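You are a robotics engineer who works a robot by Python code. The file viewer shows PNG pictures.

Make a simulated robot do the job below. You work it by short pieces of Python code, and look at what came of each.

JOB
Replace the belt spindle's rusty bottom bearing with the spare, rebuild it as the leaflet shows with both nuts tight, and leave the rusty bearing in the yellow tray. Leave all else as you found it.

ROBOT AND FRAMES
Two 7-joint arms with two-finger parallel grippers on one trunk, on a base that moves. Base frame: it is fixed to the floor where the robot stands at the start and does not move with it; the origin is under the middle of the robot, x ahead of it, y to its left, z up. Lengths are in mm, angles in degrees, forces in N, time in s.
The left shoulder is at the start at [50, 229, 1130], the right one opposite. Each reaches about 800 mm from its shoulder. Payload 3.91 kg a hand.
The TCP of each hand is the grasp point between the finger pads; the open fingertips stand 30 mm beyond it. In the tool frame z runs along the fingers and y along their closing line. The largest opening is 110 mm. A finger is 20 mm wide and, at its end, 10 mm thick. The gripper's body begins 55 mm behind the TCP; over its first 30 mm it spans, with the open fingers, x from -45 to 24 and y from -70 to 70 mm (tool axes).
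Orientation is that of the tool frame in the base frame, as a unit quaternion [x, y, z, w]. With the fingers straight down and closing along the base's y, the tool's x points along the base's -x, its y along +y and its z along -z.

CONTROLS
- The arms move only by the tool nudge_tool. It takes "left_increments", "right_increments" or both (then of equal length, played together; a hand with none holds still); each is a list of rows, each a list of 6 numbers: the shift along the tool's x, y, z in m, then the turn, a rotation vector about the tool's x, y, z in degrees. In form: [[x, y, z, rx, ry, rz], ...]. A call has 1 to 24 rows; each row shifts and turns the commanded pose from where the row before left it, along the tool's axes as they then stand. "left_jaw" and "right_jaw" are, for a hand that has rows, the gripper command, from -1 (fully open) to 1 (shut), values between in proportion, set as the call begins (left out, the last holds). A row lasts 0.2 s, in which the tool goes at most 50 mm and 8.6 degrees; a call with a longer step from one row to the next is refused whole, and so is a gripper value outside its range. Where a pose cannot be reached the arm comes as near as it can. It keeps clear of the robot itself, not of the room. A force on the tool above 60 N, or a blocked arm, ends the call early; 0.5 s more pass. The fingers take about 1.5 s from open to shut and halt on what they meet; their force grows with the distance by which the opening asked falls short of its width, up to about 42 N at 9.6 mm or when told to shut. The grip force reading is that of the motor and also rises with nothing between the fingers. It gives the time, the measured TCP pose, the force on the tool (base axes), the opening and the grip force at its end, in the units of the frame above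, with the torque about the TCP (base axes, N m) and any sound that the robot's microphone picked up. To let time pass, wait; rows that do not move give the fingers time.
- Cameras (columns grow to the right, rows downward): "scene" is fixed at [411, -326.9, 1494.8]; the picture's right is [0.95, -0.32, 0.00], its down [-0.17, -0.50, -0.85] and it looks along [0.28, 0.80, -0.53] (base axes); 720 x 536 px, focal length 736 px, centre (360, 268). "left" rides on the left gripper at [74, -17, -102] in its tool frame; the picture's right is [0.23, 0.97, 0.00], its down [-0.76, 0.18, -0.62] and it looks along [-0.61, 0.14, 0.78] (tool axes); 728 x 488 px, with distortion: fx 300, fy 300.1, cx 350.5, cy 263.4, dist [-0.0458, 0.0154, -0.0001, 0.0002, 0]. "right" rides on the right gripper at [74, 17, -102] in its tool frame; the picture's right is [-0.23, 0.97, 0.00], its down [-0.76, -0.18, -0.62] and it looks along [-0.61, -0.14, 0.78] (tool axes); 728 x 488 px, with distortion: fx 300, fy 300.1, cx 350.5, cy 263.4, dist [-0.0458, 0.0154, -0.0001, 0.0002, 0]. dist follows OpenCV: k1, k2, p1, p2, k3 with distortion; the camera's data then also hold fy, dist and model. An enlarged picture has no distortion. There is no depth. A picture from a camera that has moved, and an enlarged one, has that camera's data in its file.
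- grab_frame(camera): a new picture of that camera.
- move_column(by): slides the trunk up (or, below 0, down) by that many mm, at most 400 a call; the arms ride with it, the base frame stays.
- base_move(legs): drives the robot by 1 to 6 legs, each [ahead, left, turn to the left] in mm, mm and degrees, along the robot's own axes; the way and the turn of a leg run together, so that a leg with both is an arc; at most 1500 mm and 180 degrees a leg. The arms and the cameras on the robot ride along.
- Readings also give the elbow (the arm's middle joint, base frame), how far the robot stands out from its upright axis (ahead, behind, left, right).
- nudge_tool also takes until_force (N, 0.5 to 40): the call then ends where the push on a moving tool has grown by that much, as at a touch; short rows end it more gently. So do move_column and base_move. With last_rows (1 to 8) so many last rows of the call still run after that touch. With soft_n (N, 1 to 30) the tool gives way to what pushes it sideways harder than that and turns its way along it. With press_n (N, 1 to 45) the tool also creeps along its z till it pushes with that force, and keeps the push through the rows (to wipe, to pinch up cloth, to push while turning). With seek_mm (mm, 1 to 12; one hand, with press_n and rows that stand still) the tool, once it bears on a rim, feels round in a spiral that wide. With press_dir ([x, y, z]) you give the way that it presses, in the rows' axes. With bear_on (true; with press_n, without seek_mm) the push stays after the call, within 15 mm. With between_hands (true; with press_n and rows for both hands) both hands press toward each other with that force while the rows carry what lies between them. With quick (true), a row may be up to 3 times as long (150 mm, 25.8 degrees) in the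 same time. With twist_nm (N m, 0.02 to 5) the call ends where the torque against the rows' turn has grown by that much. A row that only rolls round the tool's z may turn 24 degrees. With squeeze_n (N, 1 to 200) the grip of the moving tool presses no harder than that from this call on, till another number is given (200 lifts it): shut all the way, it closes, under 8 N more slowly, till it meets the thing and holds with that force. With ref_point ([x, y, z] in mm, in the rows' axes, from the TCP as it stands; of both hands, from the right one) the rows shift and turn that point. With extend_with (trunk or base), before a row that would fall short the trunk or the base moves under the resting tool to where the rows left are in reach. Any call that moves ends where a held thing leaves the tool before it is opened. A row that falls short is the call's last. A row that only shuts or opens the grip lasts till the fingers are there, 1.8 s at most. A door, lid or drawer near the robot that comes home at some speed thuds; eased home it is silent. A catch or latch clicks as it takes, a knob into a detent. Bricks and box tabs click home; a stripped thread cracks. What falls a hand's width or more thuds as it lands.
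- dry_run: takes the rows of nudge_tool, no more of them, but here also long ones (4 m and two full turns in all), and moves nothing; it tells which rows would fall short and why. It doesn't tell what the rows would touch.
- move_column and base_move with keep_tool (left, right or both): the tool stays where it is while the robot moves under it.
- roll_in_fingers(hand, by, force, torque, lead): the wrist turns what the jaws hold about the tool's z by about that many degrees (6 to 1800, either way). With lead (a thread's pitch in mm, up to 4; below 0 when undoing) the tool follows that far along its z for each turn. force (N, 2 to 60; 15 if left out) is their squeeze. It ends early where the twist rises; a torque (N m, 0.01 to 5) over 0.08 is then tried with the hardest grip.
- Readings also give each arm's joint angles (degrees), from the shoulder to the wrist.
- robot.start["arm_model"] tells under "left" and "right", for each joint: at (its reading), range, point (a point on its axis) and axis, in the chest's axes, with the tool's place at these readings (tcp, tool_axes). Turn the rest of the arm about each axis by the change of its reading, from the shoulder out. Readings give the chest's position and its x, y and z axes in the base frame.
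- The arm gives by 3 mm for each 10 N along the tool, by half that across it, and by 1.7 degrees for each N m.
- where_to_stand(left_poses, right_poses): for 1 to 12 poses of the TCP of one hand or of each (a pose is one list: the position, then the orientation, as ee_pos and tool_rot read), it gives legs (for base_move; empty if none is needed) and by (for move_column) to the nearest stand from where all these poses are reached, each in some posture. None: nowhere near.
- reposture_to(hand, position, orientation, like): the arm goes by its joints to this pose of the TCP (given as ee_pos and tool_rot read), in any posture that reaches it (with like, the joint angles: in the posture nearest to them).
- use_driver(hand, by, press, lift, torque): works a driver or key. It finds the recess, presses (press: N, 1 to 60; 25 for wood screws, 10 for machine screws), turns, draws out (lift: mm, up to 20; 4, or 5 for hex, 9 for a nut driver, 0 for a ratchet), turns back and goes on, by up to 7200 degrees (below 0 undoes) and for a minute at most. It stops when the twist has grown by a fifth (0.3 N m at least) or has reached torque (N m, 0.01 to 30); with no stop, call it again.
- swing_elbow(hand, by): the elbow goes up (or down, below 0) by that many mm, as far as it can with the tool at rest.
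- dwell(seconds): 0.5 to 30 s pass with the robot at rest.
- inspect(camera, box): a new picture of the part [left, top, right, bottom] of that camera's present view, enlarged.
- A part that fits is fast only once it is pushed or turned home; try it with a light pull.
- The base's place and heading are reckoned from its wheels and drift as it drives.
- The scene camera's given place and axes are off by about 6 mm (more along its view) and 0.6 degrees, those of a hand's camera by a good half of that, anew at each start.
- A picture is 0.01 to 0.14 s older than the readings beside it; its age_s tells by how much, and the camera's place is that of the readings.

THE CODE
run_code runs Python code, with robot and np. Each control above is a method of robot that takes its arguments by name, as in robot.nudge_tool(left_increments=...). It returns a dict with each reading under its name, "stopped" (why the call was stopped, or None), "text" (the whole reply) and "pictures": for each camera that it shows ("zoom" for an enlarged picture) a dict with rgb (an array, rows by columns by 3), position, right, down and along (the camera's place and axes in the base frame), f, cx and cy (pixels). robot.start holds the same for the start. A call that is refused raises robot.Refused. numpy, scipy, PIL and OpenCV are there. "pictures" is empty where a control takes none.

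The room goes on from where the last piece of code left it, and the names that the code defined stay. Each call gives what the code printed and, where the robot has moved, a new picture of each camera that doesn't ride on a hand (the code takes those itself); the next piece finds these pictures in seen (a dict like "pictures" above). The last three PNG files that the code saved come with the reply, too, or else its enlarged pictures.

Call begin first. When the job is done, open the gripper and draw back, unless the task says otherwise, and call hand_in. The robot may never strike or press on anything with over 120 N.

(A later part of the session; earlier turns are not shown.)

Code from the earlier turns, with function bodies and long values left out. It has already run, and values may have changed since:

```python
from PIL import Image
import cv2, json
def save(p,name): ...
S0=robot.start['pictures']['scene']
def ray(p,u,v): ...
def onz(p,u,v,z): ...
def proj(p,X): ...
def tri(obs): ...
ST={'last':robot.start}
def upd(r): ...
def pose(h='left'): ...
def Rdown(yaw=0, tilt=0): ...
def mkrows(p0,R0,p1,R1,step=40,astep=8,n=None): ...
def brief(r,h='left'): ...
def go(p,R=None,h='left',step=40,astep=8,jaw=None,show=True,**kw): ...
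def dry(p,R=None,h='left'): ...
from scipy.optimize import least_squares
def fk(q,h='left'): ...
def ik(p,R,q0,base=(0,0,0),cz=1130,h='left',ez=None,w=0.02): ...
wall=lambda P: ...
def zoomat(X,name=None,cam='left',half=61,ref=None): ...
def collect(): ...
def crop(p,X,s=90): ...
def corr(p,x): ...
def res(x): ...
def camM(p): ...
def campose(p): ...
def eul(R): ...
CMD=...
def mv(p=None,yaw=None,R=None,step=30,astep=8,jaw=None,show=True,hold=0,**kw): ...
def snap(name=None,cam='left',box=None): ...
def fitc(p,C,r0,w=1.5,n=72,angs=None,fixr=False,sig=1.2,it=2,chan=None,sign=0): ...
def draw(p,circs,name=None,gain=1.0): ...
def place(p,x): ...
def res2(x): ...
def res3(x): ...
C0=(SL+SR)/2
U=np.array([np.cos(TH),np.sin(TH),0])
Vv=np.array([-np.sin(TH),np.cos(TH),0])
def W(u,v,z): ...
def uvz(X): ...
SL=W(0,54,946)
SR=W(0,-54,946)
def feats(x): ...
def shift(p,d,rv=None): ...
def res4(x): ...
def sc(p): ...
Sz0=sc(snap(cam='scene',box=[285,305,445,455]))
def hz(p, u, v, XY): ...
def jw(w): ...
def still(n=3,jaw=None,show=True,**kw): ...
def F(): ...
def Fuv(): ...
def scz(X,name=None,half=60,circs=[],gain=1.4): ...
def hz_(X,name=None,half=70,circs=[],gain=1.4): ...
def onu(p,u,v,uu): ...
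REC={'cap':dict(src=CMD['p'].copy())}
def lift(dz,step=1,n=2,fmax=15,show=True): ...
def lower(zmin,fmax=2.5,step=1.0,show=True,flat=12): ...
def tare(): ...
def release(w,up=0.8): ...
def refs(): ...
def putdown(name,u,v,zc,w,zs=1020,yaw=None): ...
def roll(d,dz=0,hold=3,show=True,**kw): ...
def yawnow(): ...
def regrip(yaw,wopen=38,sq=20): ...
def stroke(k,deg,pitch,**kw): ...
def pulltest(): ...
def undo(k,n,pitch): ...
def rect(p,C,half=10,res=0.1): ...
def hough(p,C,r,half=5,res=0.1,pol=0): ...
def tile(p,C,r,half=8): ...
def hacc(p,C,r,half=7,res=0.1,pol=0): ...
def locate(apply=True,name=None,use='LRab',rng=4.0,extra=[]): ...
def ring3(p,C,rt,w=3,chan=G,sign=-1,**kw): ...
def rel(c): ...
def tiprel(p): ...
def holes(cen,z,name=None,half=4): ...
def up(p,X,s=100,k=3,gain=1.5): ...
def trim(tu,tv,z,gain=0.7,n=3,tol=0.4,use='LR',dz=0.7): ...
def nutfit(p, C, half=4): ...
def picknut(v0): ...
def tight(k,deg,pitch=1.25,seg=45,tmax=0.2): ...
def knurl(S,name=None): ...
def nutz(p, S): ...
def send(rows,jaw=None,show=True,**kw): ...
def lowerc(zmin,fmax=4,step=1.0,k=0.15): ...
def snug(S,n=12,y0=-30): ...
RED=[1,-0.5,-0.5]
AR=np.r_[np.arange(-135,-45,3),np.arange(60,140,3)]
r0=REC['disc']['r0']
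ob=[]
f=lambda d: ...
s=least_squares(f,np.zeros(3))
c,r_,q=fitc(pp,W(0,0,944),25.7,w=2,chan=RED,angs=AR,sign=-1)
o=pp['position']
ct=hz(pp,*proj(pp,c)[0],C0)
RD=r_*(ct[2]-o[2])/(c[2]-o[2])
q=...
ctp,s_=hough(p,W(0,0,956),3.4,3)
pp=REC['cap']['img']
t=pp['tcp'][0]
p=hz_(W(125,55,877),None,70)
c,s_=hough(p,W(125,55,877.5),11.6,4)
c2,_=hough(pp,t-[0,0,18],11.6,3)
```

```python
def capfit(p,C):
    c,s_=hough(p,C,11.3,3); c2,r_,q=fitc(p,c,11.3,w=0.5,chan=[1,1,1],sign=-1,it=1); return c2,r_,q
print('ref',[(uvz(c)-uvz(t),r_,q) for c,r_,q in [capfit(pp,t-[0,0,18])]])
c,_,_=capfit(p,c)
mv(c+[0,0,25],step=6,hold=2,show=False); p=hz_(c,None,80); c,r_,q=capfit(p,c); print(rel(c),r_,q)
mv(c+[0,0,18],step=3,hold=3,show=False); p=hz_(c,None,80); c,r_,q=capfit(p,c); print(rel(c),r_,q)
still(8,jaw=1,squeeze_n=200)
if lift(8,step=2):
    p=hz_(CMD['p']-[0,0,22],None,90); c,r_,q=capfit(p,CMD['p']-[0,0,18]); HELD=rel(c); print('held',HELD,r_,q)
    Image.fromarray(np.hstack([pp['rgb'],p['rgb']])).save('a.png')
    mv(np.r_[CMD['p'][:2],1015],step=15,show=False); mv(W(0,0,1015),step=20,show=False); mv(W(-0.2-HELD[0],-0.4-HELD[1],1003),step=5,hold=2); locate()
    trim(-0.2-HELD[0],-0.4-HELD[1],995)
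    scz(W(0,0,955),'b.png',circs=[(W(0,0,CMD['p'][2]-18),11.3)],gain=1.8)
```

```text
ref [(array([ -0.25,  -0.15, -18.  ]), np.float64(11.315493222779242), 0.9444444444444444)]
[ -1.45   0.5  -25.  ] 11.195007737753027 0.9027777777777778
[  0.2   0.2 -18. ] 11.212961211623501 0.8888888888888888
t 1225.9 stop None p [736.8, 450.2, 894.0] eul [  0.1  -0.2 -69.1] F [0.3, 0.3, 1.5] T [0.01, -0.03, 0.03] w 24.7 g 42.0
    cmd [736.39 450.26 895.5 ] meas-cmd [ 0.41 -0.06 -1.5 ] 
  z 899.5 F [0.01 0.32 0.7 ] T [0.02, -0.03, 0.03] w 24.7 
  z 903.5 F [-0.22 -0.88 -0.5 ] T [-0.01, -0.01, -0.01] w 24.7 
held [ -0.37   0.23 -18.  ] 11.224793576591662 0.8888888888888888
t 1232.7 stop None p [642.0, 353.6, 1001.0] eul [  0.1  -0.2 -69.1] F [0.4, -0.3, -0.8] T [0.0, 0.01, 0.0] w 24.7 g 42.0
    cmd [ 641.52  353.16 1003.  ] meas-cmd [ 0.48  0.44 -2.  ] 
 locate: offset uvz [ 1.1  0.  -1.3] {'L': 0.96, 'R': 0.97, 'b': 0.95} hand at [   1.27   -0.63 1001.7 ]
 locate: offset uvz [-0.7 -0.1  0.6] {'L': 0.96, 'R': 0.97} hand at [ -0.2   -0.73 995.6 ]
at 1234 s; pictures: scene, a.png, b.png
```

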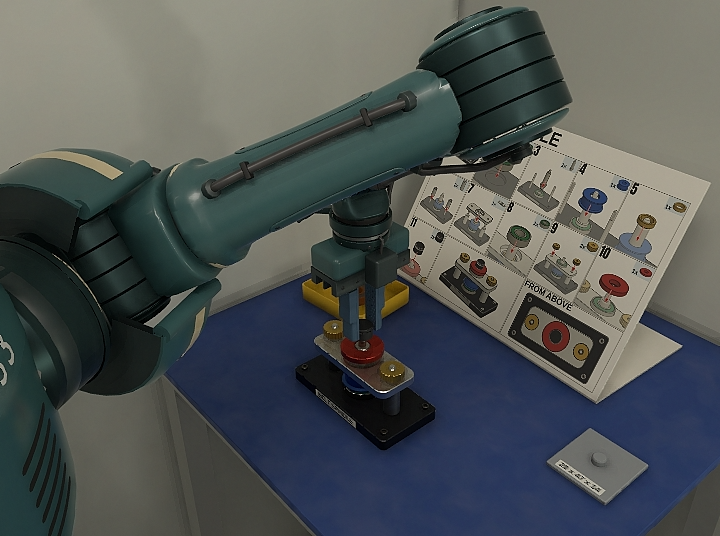

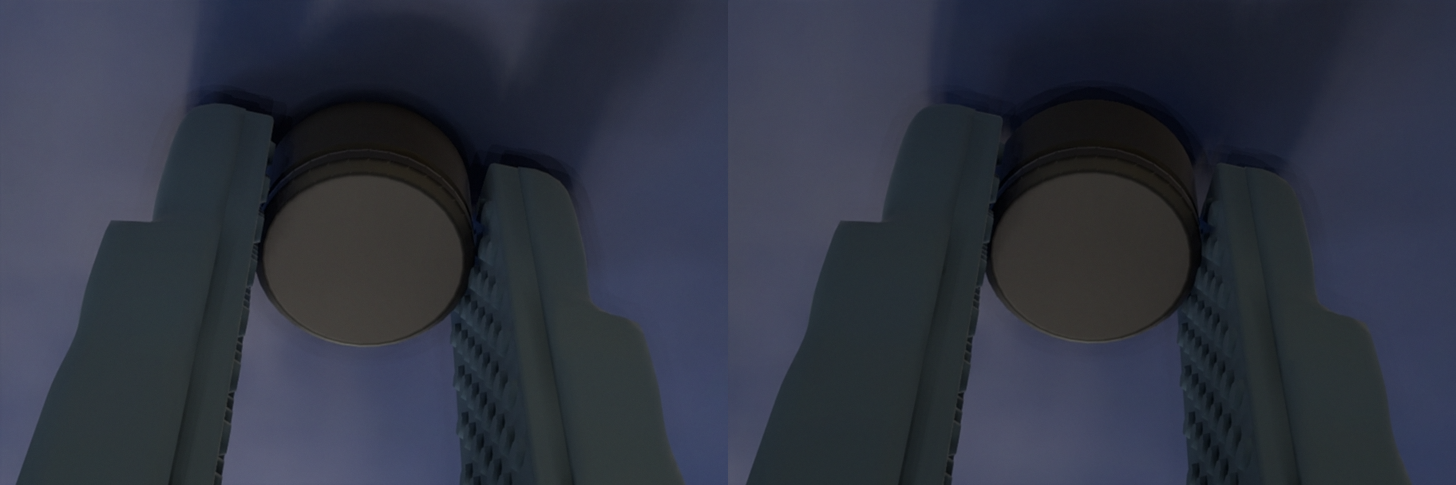

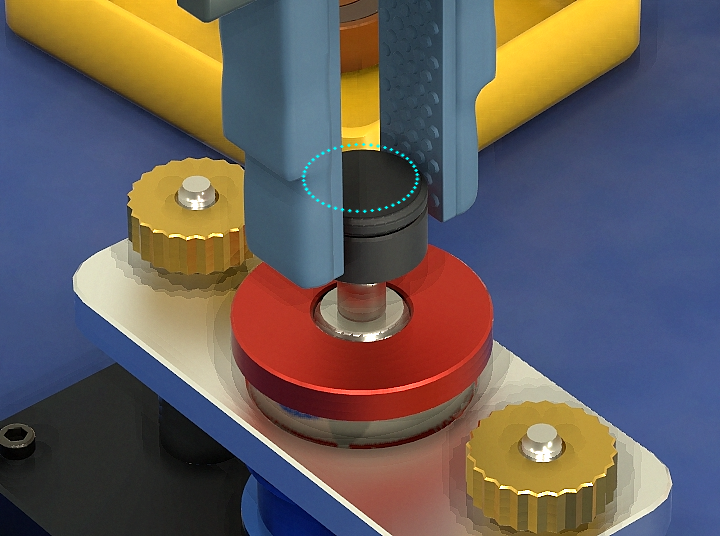

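```python
mv(CMD['p']+0.4*Vv-[0,0,1],hold=3,show=False); tare(); lowerc(971,fmax=18)
now=sc(snap(cam='scene',box=[285,305,445,455]))
Image.fromarray(np.hstack([up(Sz0,W(0,0,950),110,3,1.6),up(now,W(0,0,950),110,3,1.6)])).save('a.png')
```

```text
at [ -0.2   -0.33 993.6 ] F [ 0.15 -1.02  0.9 ] w 24.7
  at [ -0.2   -0.33 992.6 ] F [-0.19 -0.78  0.5 ] w 24.7
  at [ -0.2   -0.33 991.6 ] F [ 0.27 -0.42  0.  ] w 24.7
  at [ -0.2   -0.33 990.6 ] F [-0.53 -1.4   0.7 ] w 24.7
  at [ -0.2   -0.33 989.6 ] F [-0.33 -1.16 -0.1 ] w 24.7
  at [ -0.2   -0.33 988.6 ] F [-0.04 -0.09  1.2 ] w 24.7
  at [ -0.2   -0.33 987.6 ] F [-0.48 -0.14 -0.4 ] w 24.7
  at [ -0.2   -0.33 986.6 ] F [-0.5   0.08  0.2 ] w 24.7
  at [ -0.2   -0.33 985.6 ] F [-1.2  -0.62  0.3 ] w 24.7
  at [ -0.2   -0.33 984.6 ] F [ 0.59 -0.97  0.6 ] w 24.7
  at [ -0.2   -0.33 983.6 ] F [ 0.23 -0.52  0.6 ] w 24.7
  at [ -0.2   -0.33 982.6 ] F [-0.5   0.08  0.6 ] w 24.7
  at [ -0.2   -0.33 981.6 ] F [0.06 0.73 0.2 ] w 24.7
  at [ -0.2   -0.33 980.6 ] F [-0.2  -0.25 -0.1 ] w 24.7
  at [ -0.2   -0.33 979.6 ] F [ 1.2  -0.78  1.7 ] w 24.7
  at [ -0.2   -0.33 978.6 ] F [ 0.13 -0.8   3.1 ] w 24.7
  at [ -0.2   -0.33 977.6 ] F [-0.31 -0.53  6.3 ] w 24.7
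  at [ -0.2   -0.33 976.6 ] F [ 1.25 -0.37  5.9 ] w 24.7
  at [ -0.2   -0.33 975.6 ] F [-0.34  1.09  7.9 ] w 24.7
   EXTRA {'heard': 'snap'}
  at [ -0.2   -0.33 974.6 ] F [ 0.81 -0.41 13.6 ] w 24.7
  at [ -0.2   -0.33 973.6 ] F [-0.1  -0.82 16.4 ] w 24.7
  at [ -0.2   -0.33 972.6 ] F [-0.62 -1.37 18.1 ] w 24.7
at 1260 s; pictures: scene, a.png
```

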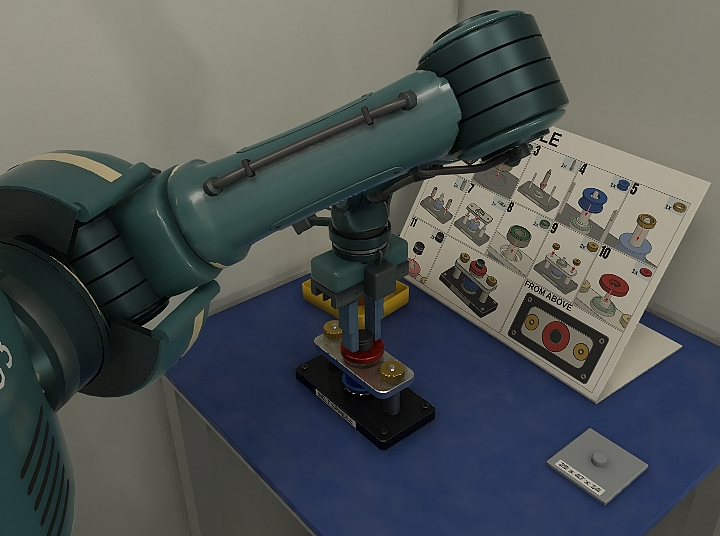

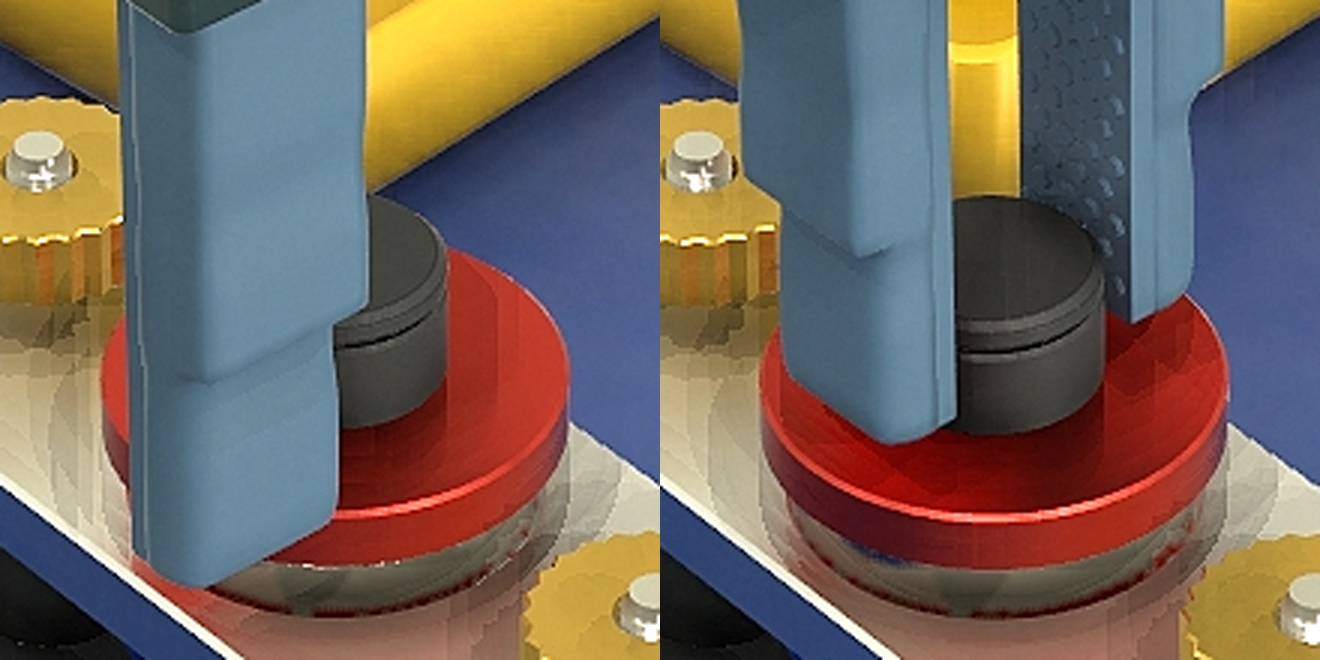

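```python
mv(CMD['p']+[0,0,4],step=1,hold=3)
for i in range(7):
    mv(CMD['p']+[0,0,0.5],hold=5,show=False); f=np.array(ST['last']['left_mean force']); print(round(CMD['p'][2],1),f,ST['last']['left_ee_pos'][2])
    if f[2]<-1.8: break
lowerc(972,fmax=11)
mv(CMD['p']+[0,0,3],step=1,hold=3)
still(4,jaw=jw(32),show=False); still(4,jaw=jw(60))
mv(CMD['p']+[0,0,30],step=6,show=False); mv(W(0,0,1030),step=15,hold=2,jaw=-1); locate()
hz_(W(0,0,930),'c.png',135)
mv(W(40,-60,1090),step=20,hold=2)
now=sc(snap(cam='scene',box=[285,305,445,455]))
first=np.array(Image.open('043_zoom.png').convert('RGB'))
Image.fromarray(np.clip(np.hstack([first,now['rgb']])*1.5,0,255).astype(np.uint8)).save('a.png')
```

```text
t 1261.9 stop None p [641.4, 352.6, 977.9] eul [  0.3   0.  -68.8] F [0.9, 2.3, 7.2] T [0.02, -0.02, 0.01] w 24.7 g 41.9
    cmd [641.07 353.31 976.6 ] meas-cmd [ 0.33 -0.71  1.3 ] 
977.1 [0.61 1.62 7.64] 977.9
977.6 [1.06 1.4  5.61] 978.1
978.1 [0.15 2.32 5.53] 978.3
978.6 [-0.88  1.29  2.69] 978.3
979.1 [0.12 0.55 2.75] 978.3
979.6 [0.38 1.69 0.3 ] 978.4
980.1 [ 0.19  0.86 -0.25] 978.3
  at [ -0.2   -0.33 979.1 ] F [-0.23  0.52  0.4 ] w 24.7
  at [ -0.2   -0.33 978.1 ] F [0.81 0.44 6.  ] w 24.7
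  at [ -0.2   -0.33 977.1 ] F [0.8  0.98 6.7 ] w 24.7
  at [ -0.2   -0.33 976.1 ] F [1.11 0.97 8.7 ] w 24.7
  at [ -0.2   -0.33 975.1 ] F [ 0.38  0.71 11.2 ] w 24.7
t 1277.8 stop None p [640.8, 354.6, 978.3] eul [  0.1  -0.1 -69.1] F [0.0, 0.5, 4.9] T [-0.03, 0.03, 0.0] w 24.7 g 41.9
    cmd [641.07 353.31 978.1 ] meas-cmd [-0.27  1.29  0.2 ] 
t 1280.8 stop None p [640.9, 354.6, 978.4] eul [  0.1  -0.1 -69.1] F [-0.4, -1.1, -1.0] T [-0.01, 0.03, 0.04] w 59.7 g 0.0
    cmd [641.07 353.31 978.1 ] meas-cmd [-0.17  1.29  0.3 ] 
t 1283.1 stop None p [641.2, 352.9, 1029.3] eul [  0.1  -0.1 -69.1] F [-0.8, 0.3, 0.2] T [-0.02, -0.01, 0.02] w 110.0 g 0.1
    cmd [ 641.14  353.69 1030.  ] meas-cmd [ 0.06 -0.79 -0.7 ] 
 locate: offset uvz [ 0.1  0.  -1. ] {'L': 0.9, 'R': 1.0, 'a': 0.9, 'b': 0.91} hand at [   0.1    0.  1029. ]
t 1284.8 stop None p [698.4, 312.1, 1088.9] eul [  0.1  -0.1 -69.1] F [1.1, -0.6, 0.5] T [0.01, -0.02, 0.01] w 110.0 g 0.0
    cmd [ 699.77  311.7  1090.  ] meas-cmd [-1.37  0.4  -1.1 ] 
Traceback (most recent call last):
  File "code89", line 12, in <module>
    first=np.array(Image.open('043_zoom.png').convert('RGB'))
                   ~~~~~~~~~~^^^^^^^^^^^^^^^^
FileNotFoundError: [Errno 2] No such file or directory: '043_zoom.png'
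at 1285 s; pictures: scene, c.png
```

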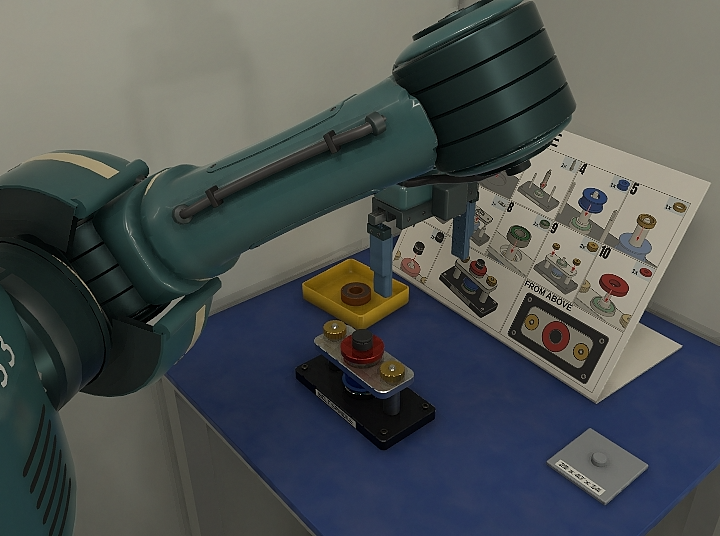

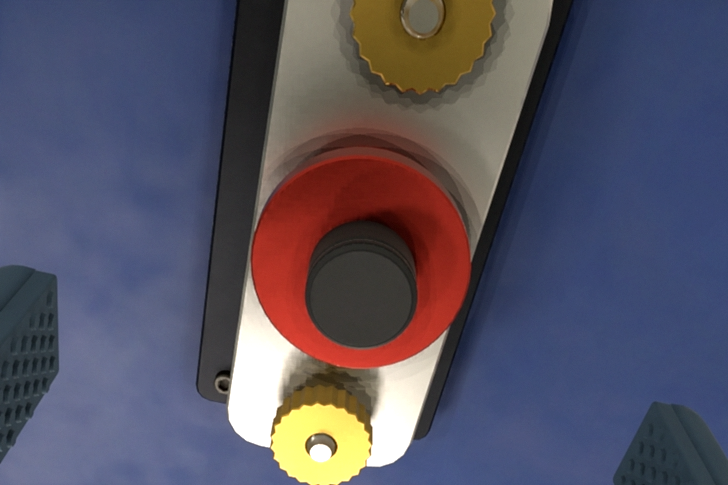

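```python
Image.fromarray(np.clip(np.hstack([Sz0['rgb'],now['rgb']])*1.6,0,255).astype(np.uint8)).save('a.png')
print('cap top',[uvz(hz(p,*proj(p,hough(p,W(0,0,961),11.3,3)[0])[0],C0)) for p in (now,)])
mv(W(30,0,1130),step=20,hold=2)
fin=snap(cam='scene')
Image.fromarray(np.hstack([cv2.resize(S0['rgb'][230:536,280:680],None,fx=1.8,fy=1.8),cv2.resize(fin['rgb'][230:536,280:680],None,fx=1.8,fy=1.8)])).save('b.png')
snap('c.png')
```

```text
cap top [array([  0.05,  -0.04, 961.42])]
t 1286.2 stop None p [667.0, 367.0, 1128.8] eul [  0.1  -0.1 -69.1] F [-0.4, 0.0, 0.7] T [0.0, -0.02, -0.02] w 110.0 g 0.1
    cmd [ 669.21  364.3  1130.  ] meas-cmd [-2.21  2.7  -1.2 ]
at 1286 s; pictures: scene, a.png, b.png, c.png
```

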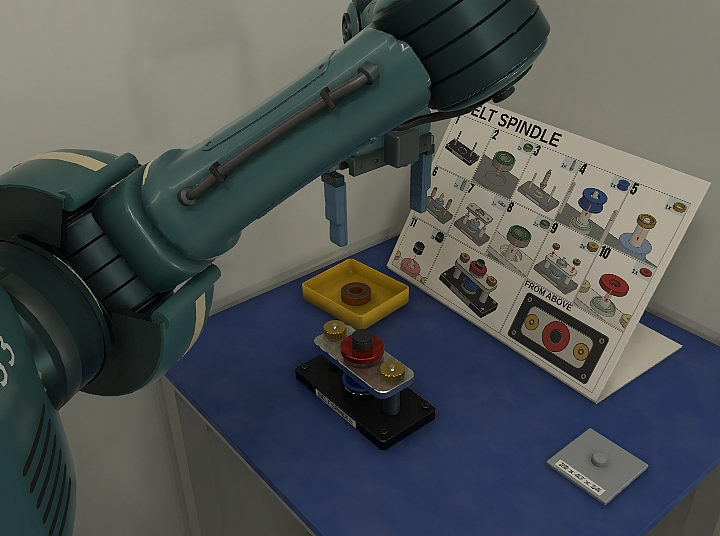

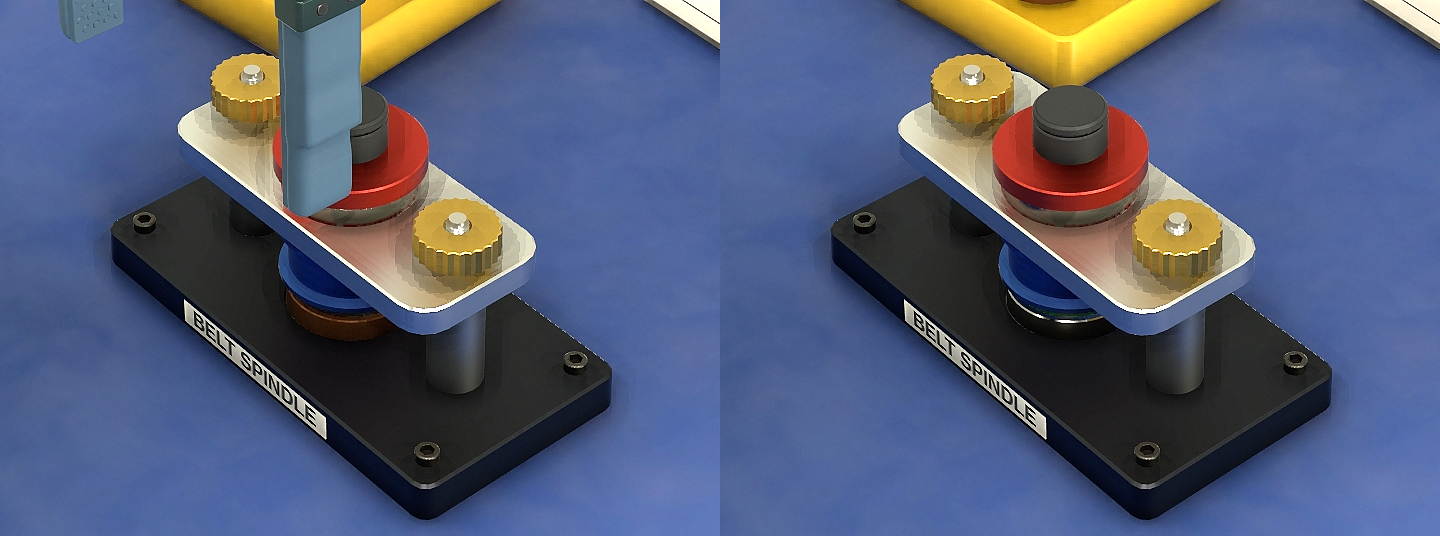

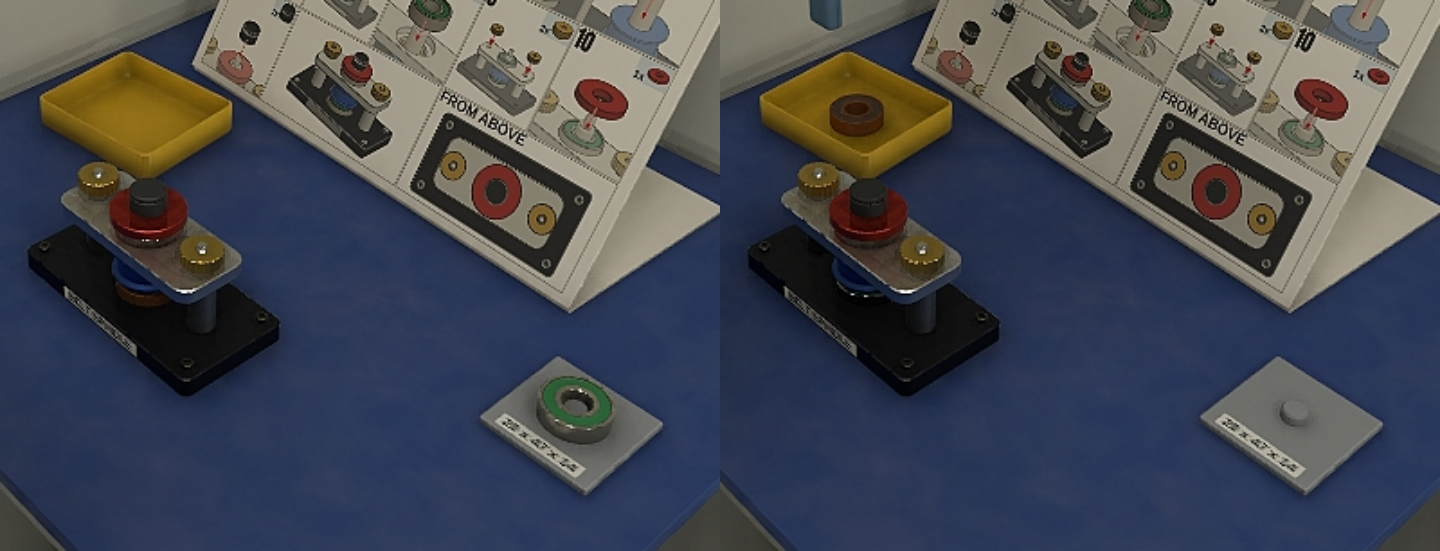

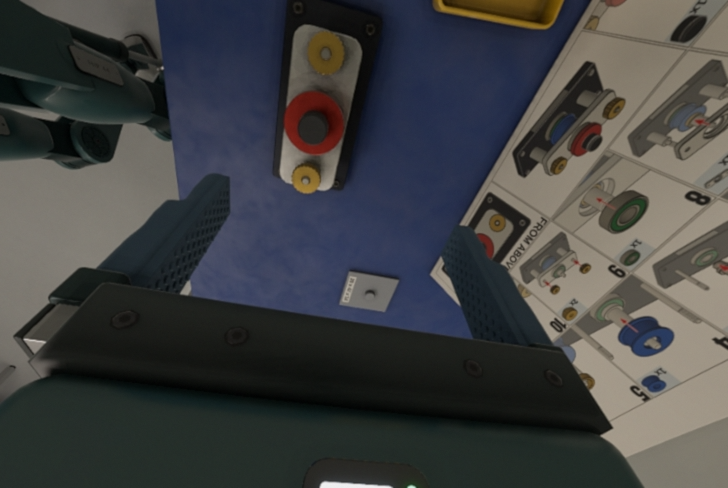

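Request:
hand_in()

```text
Handed in.
```

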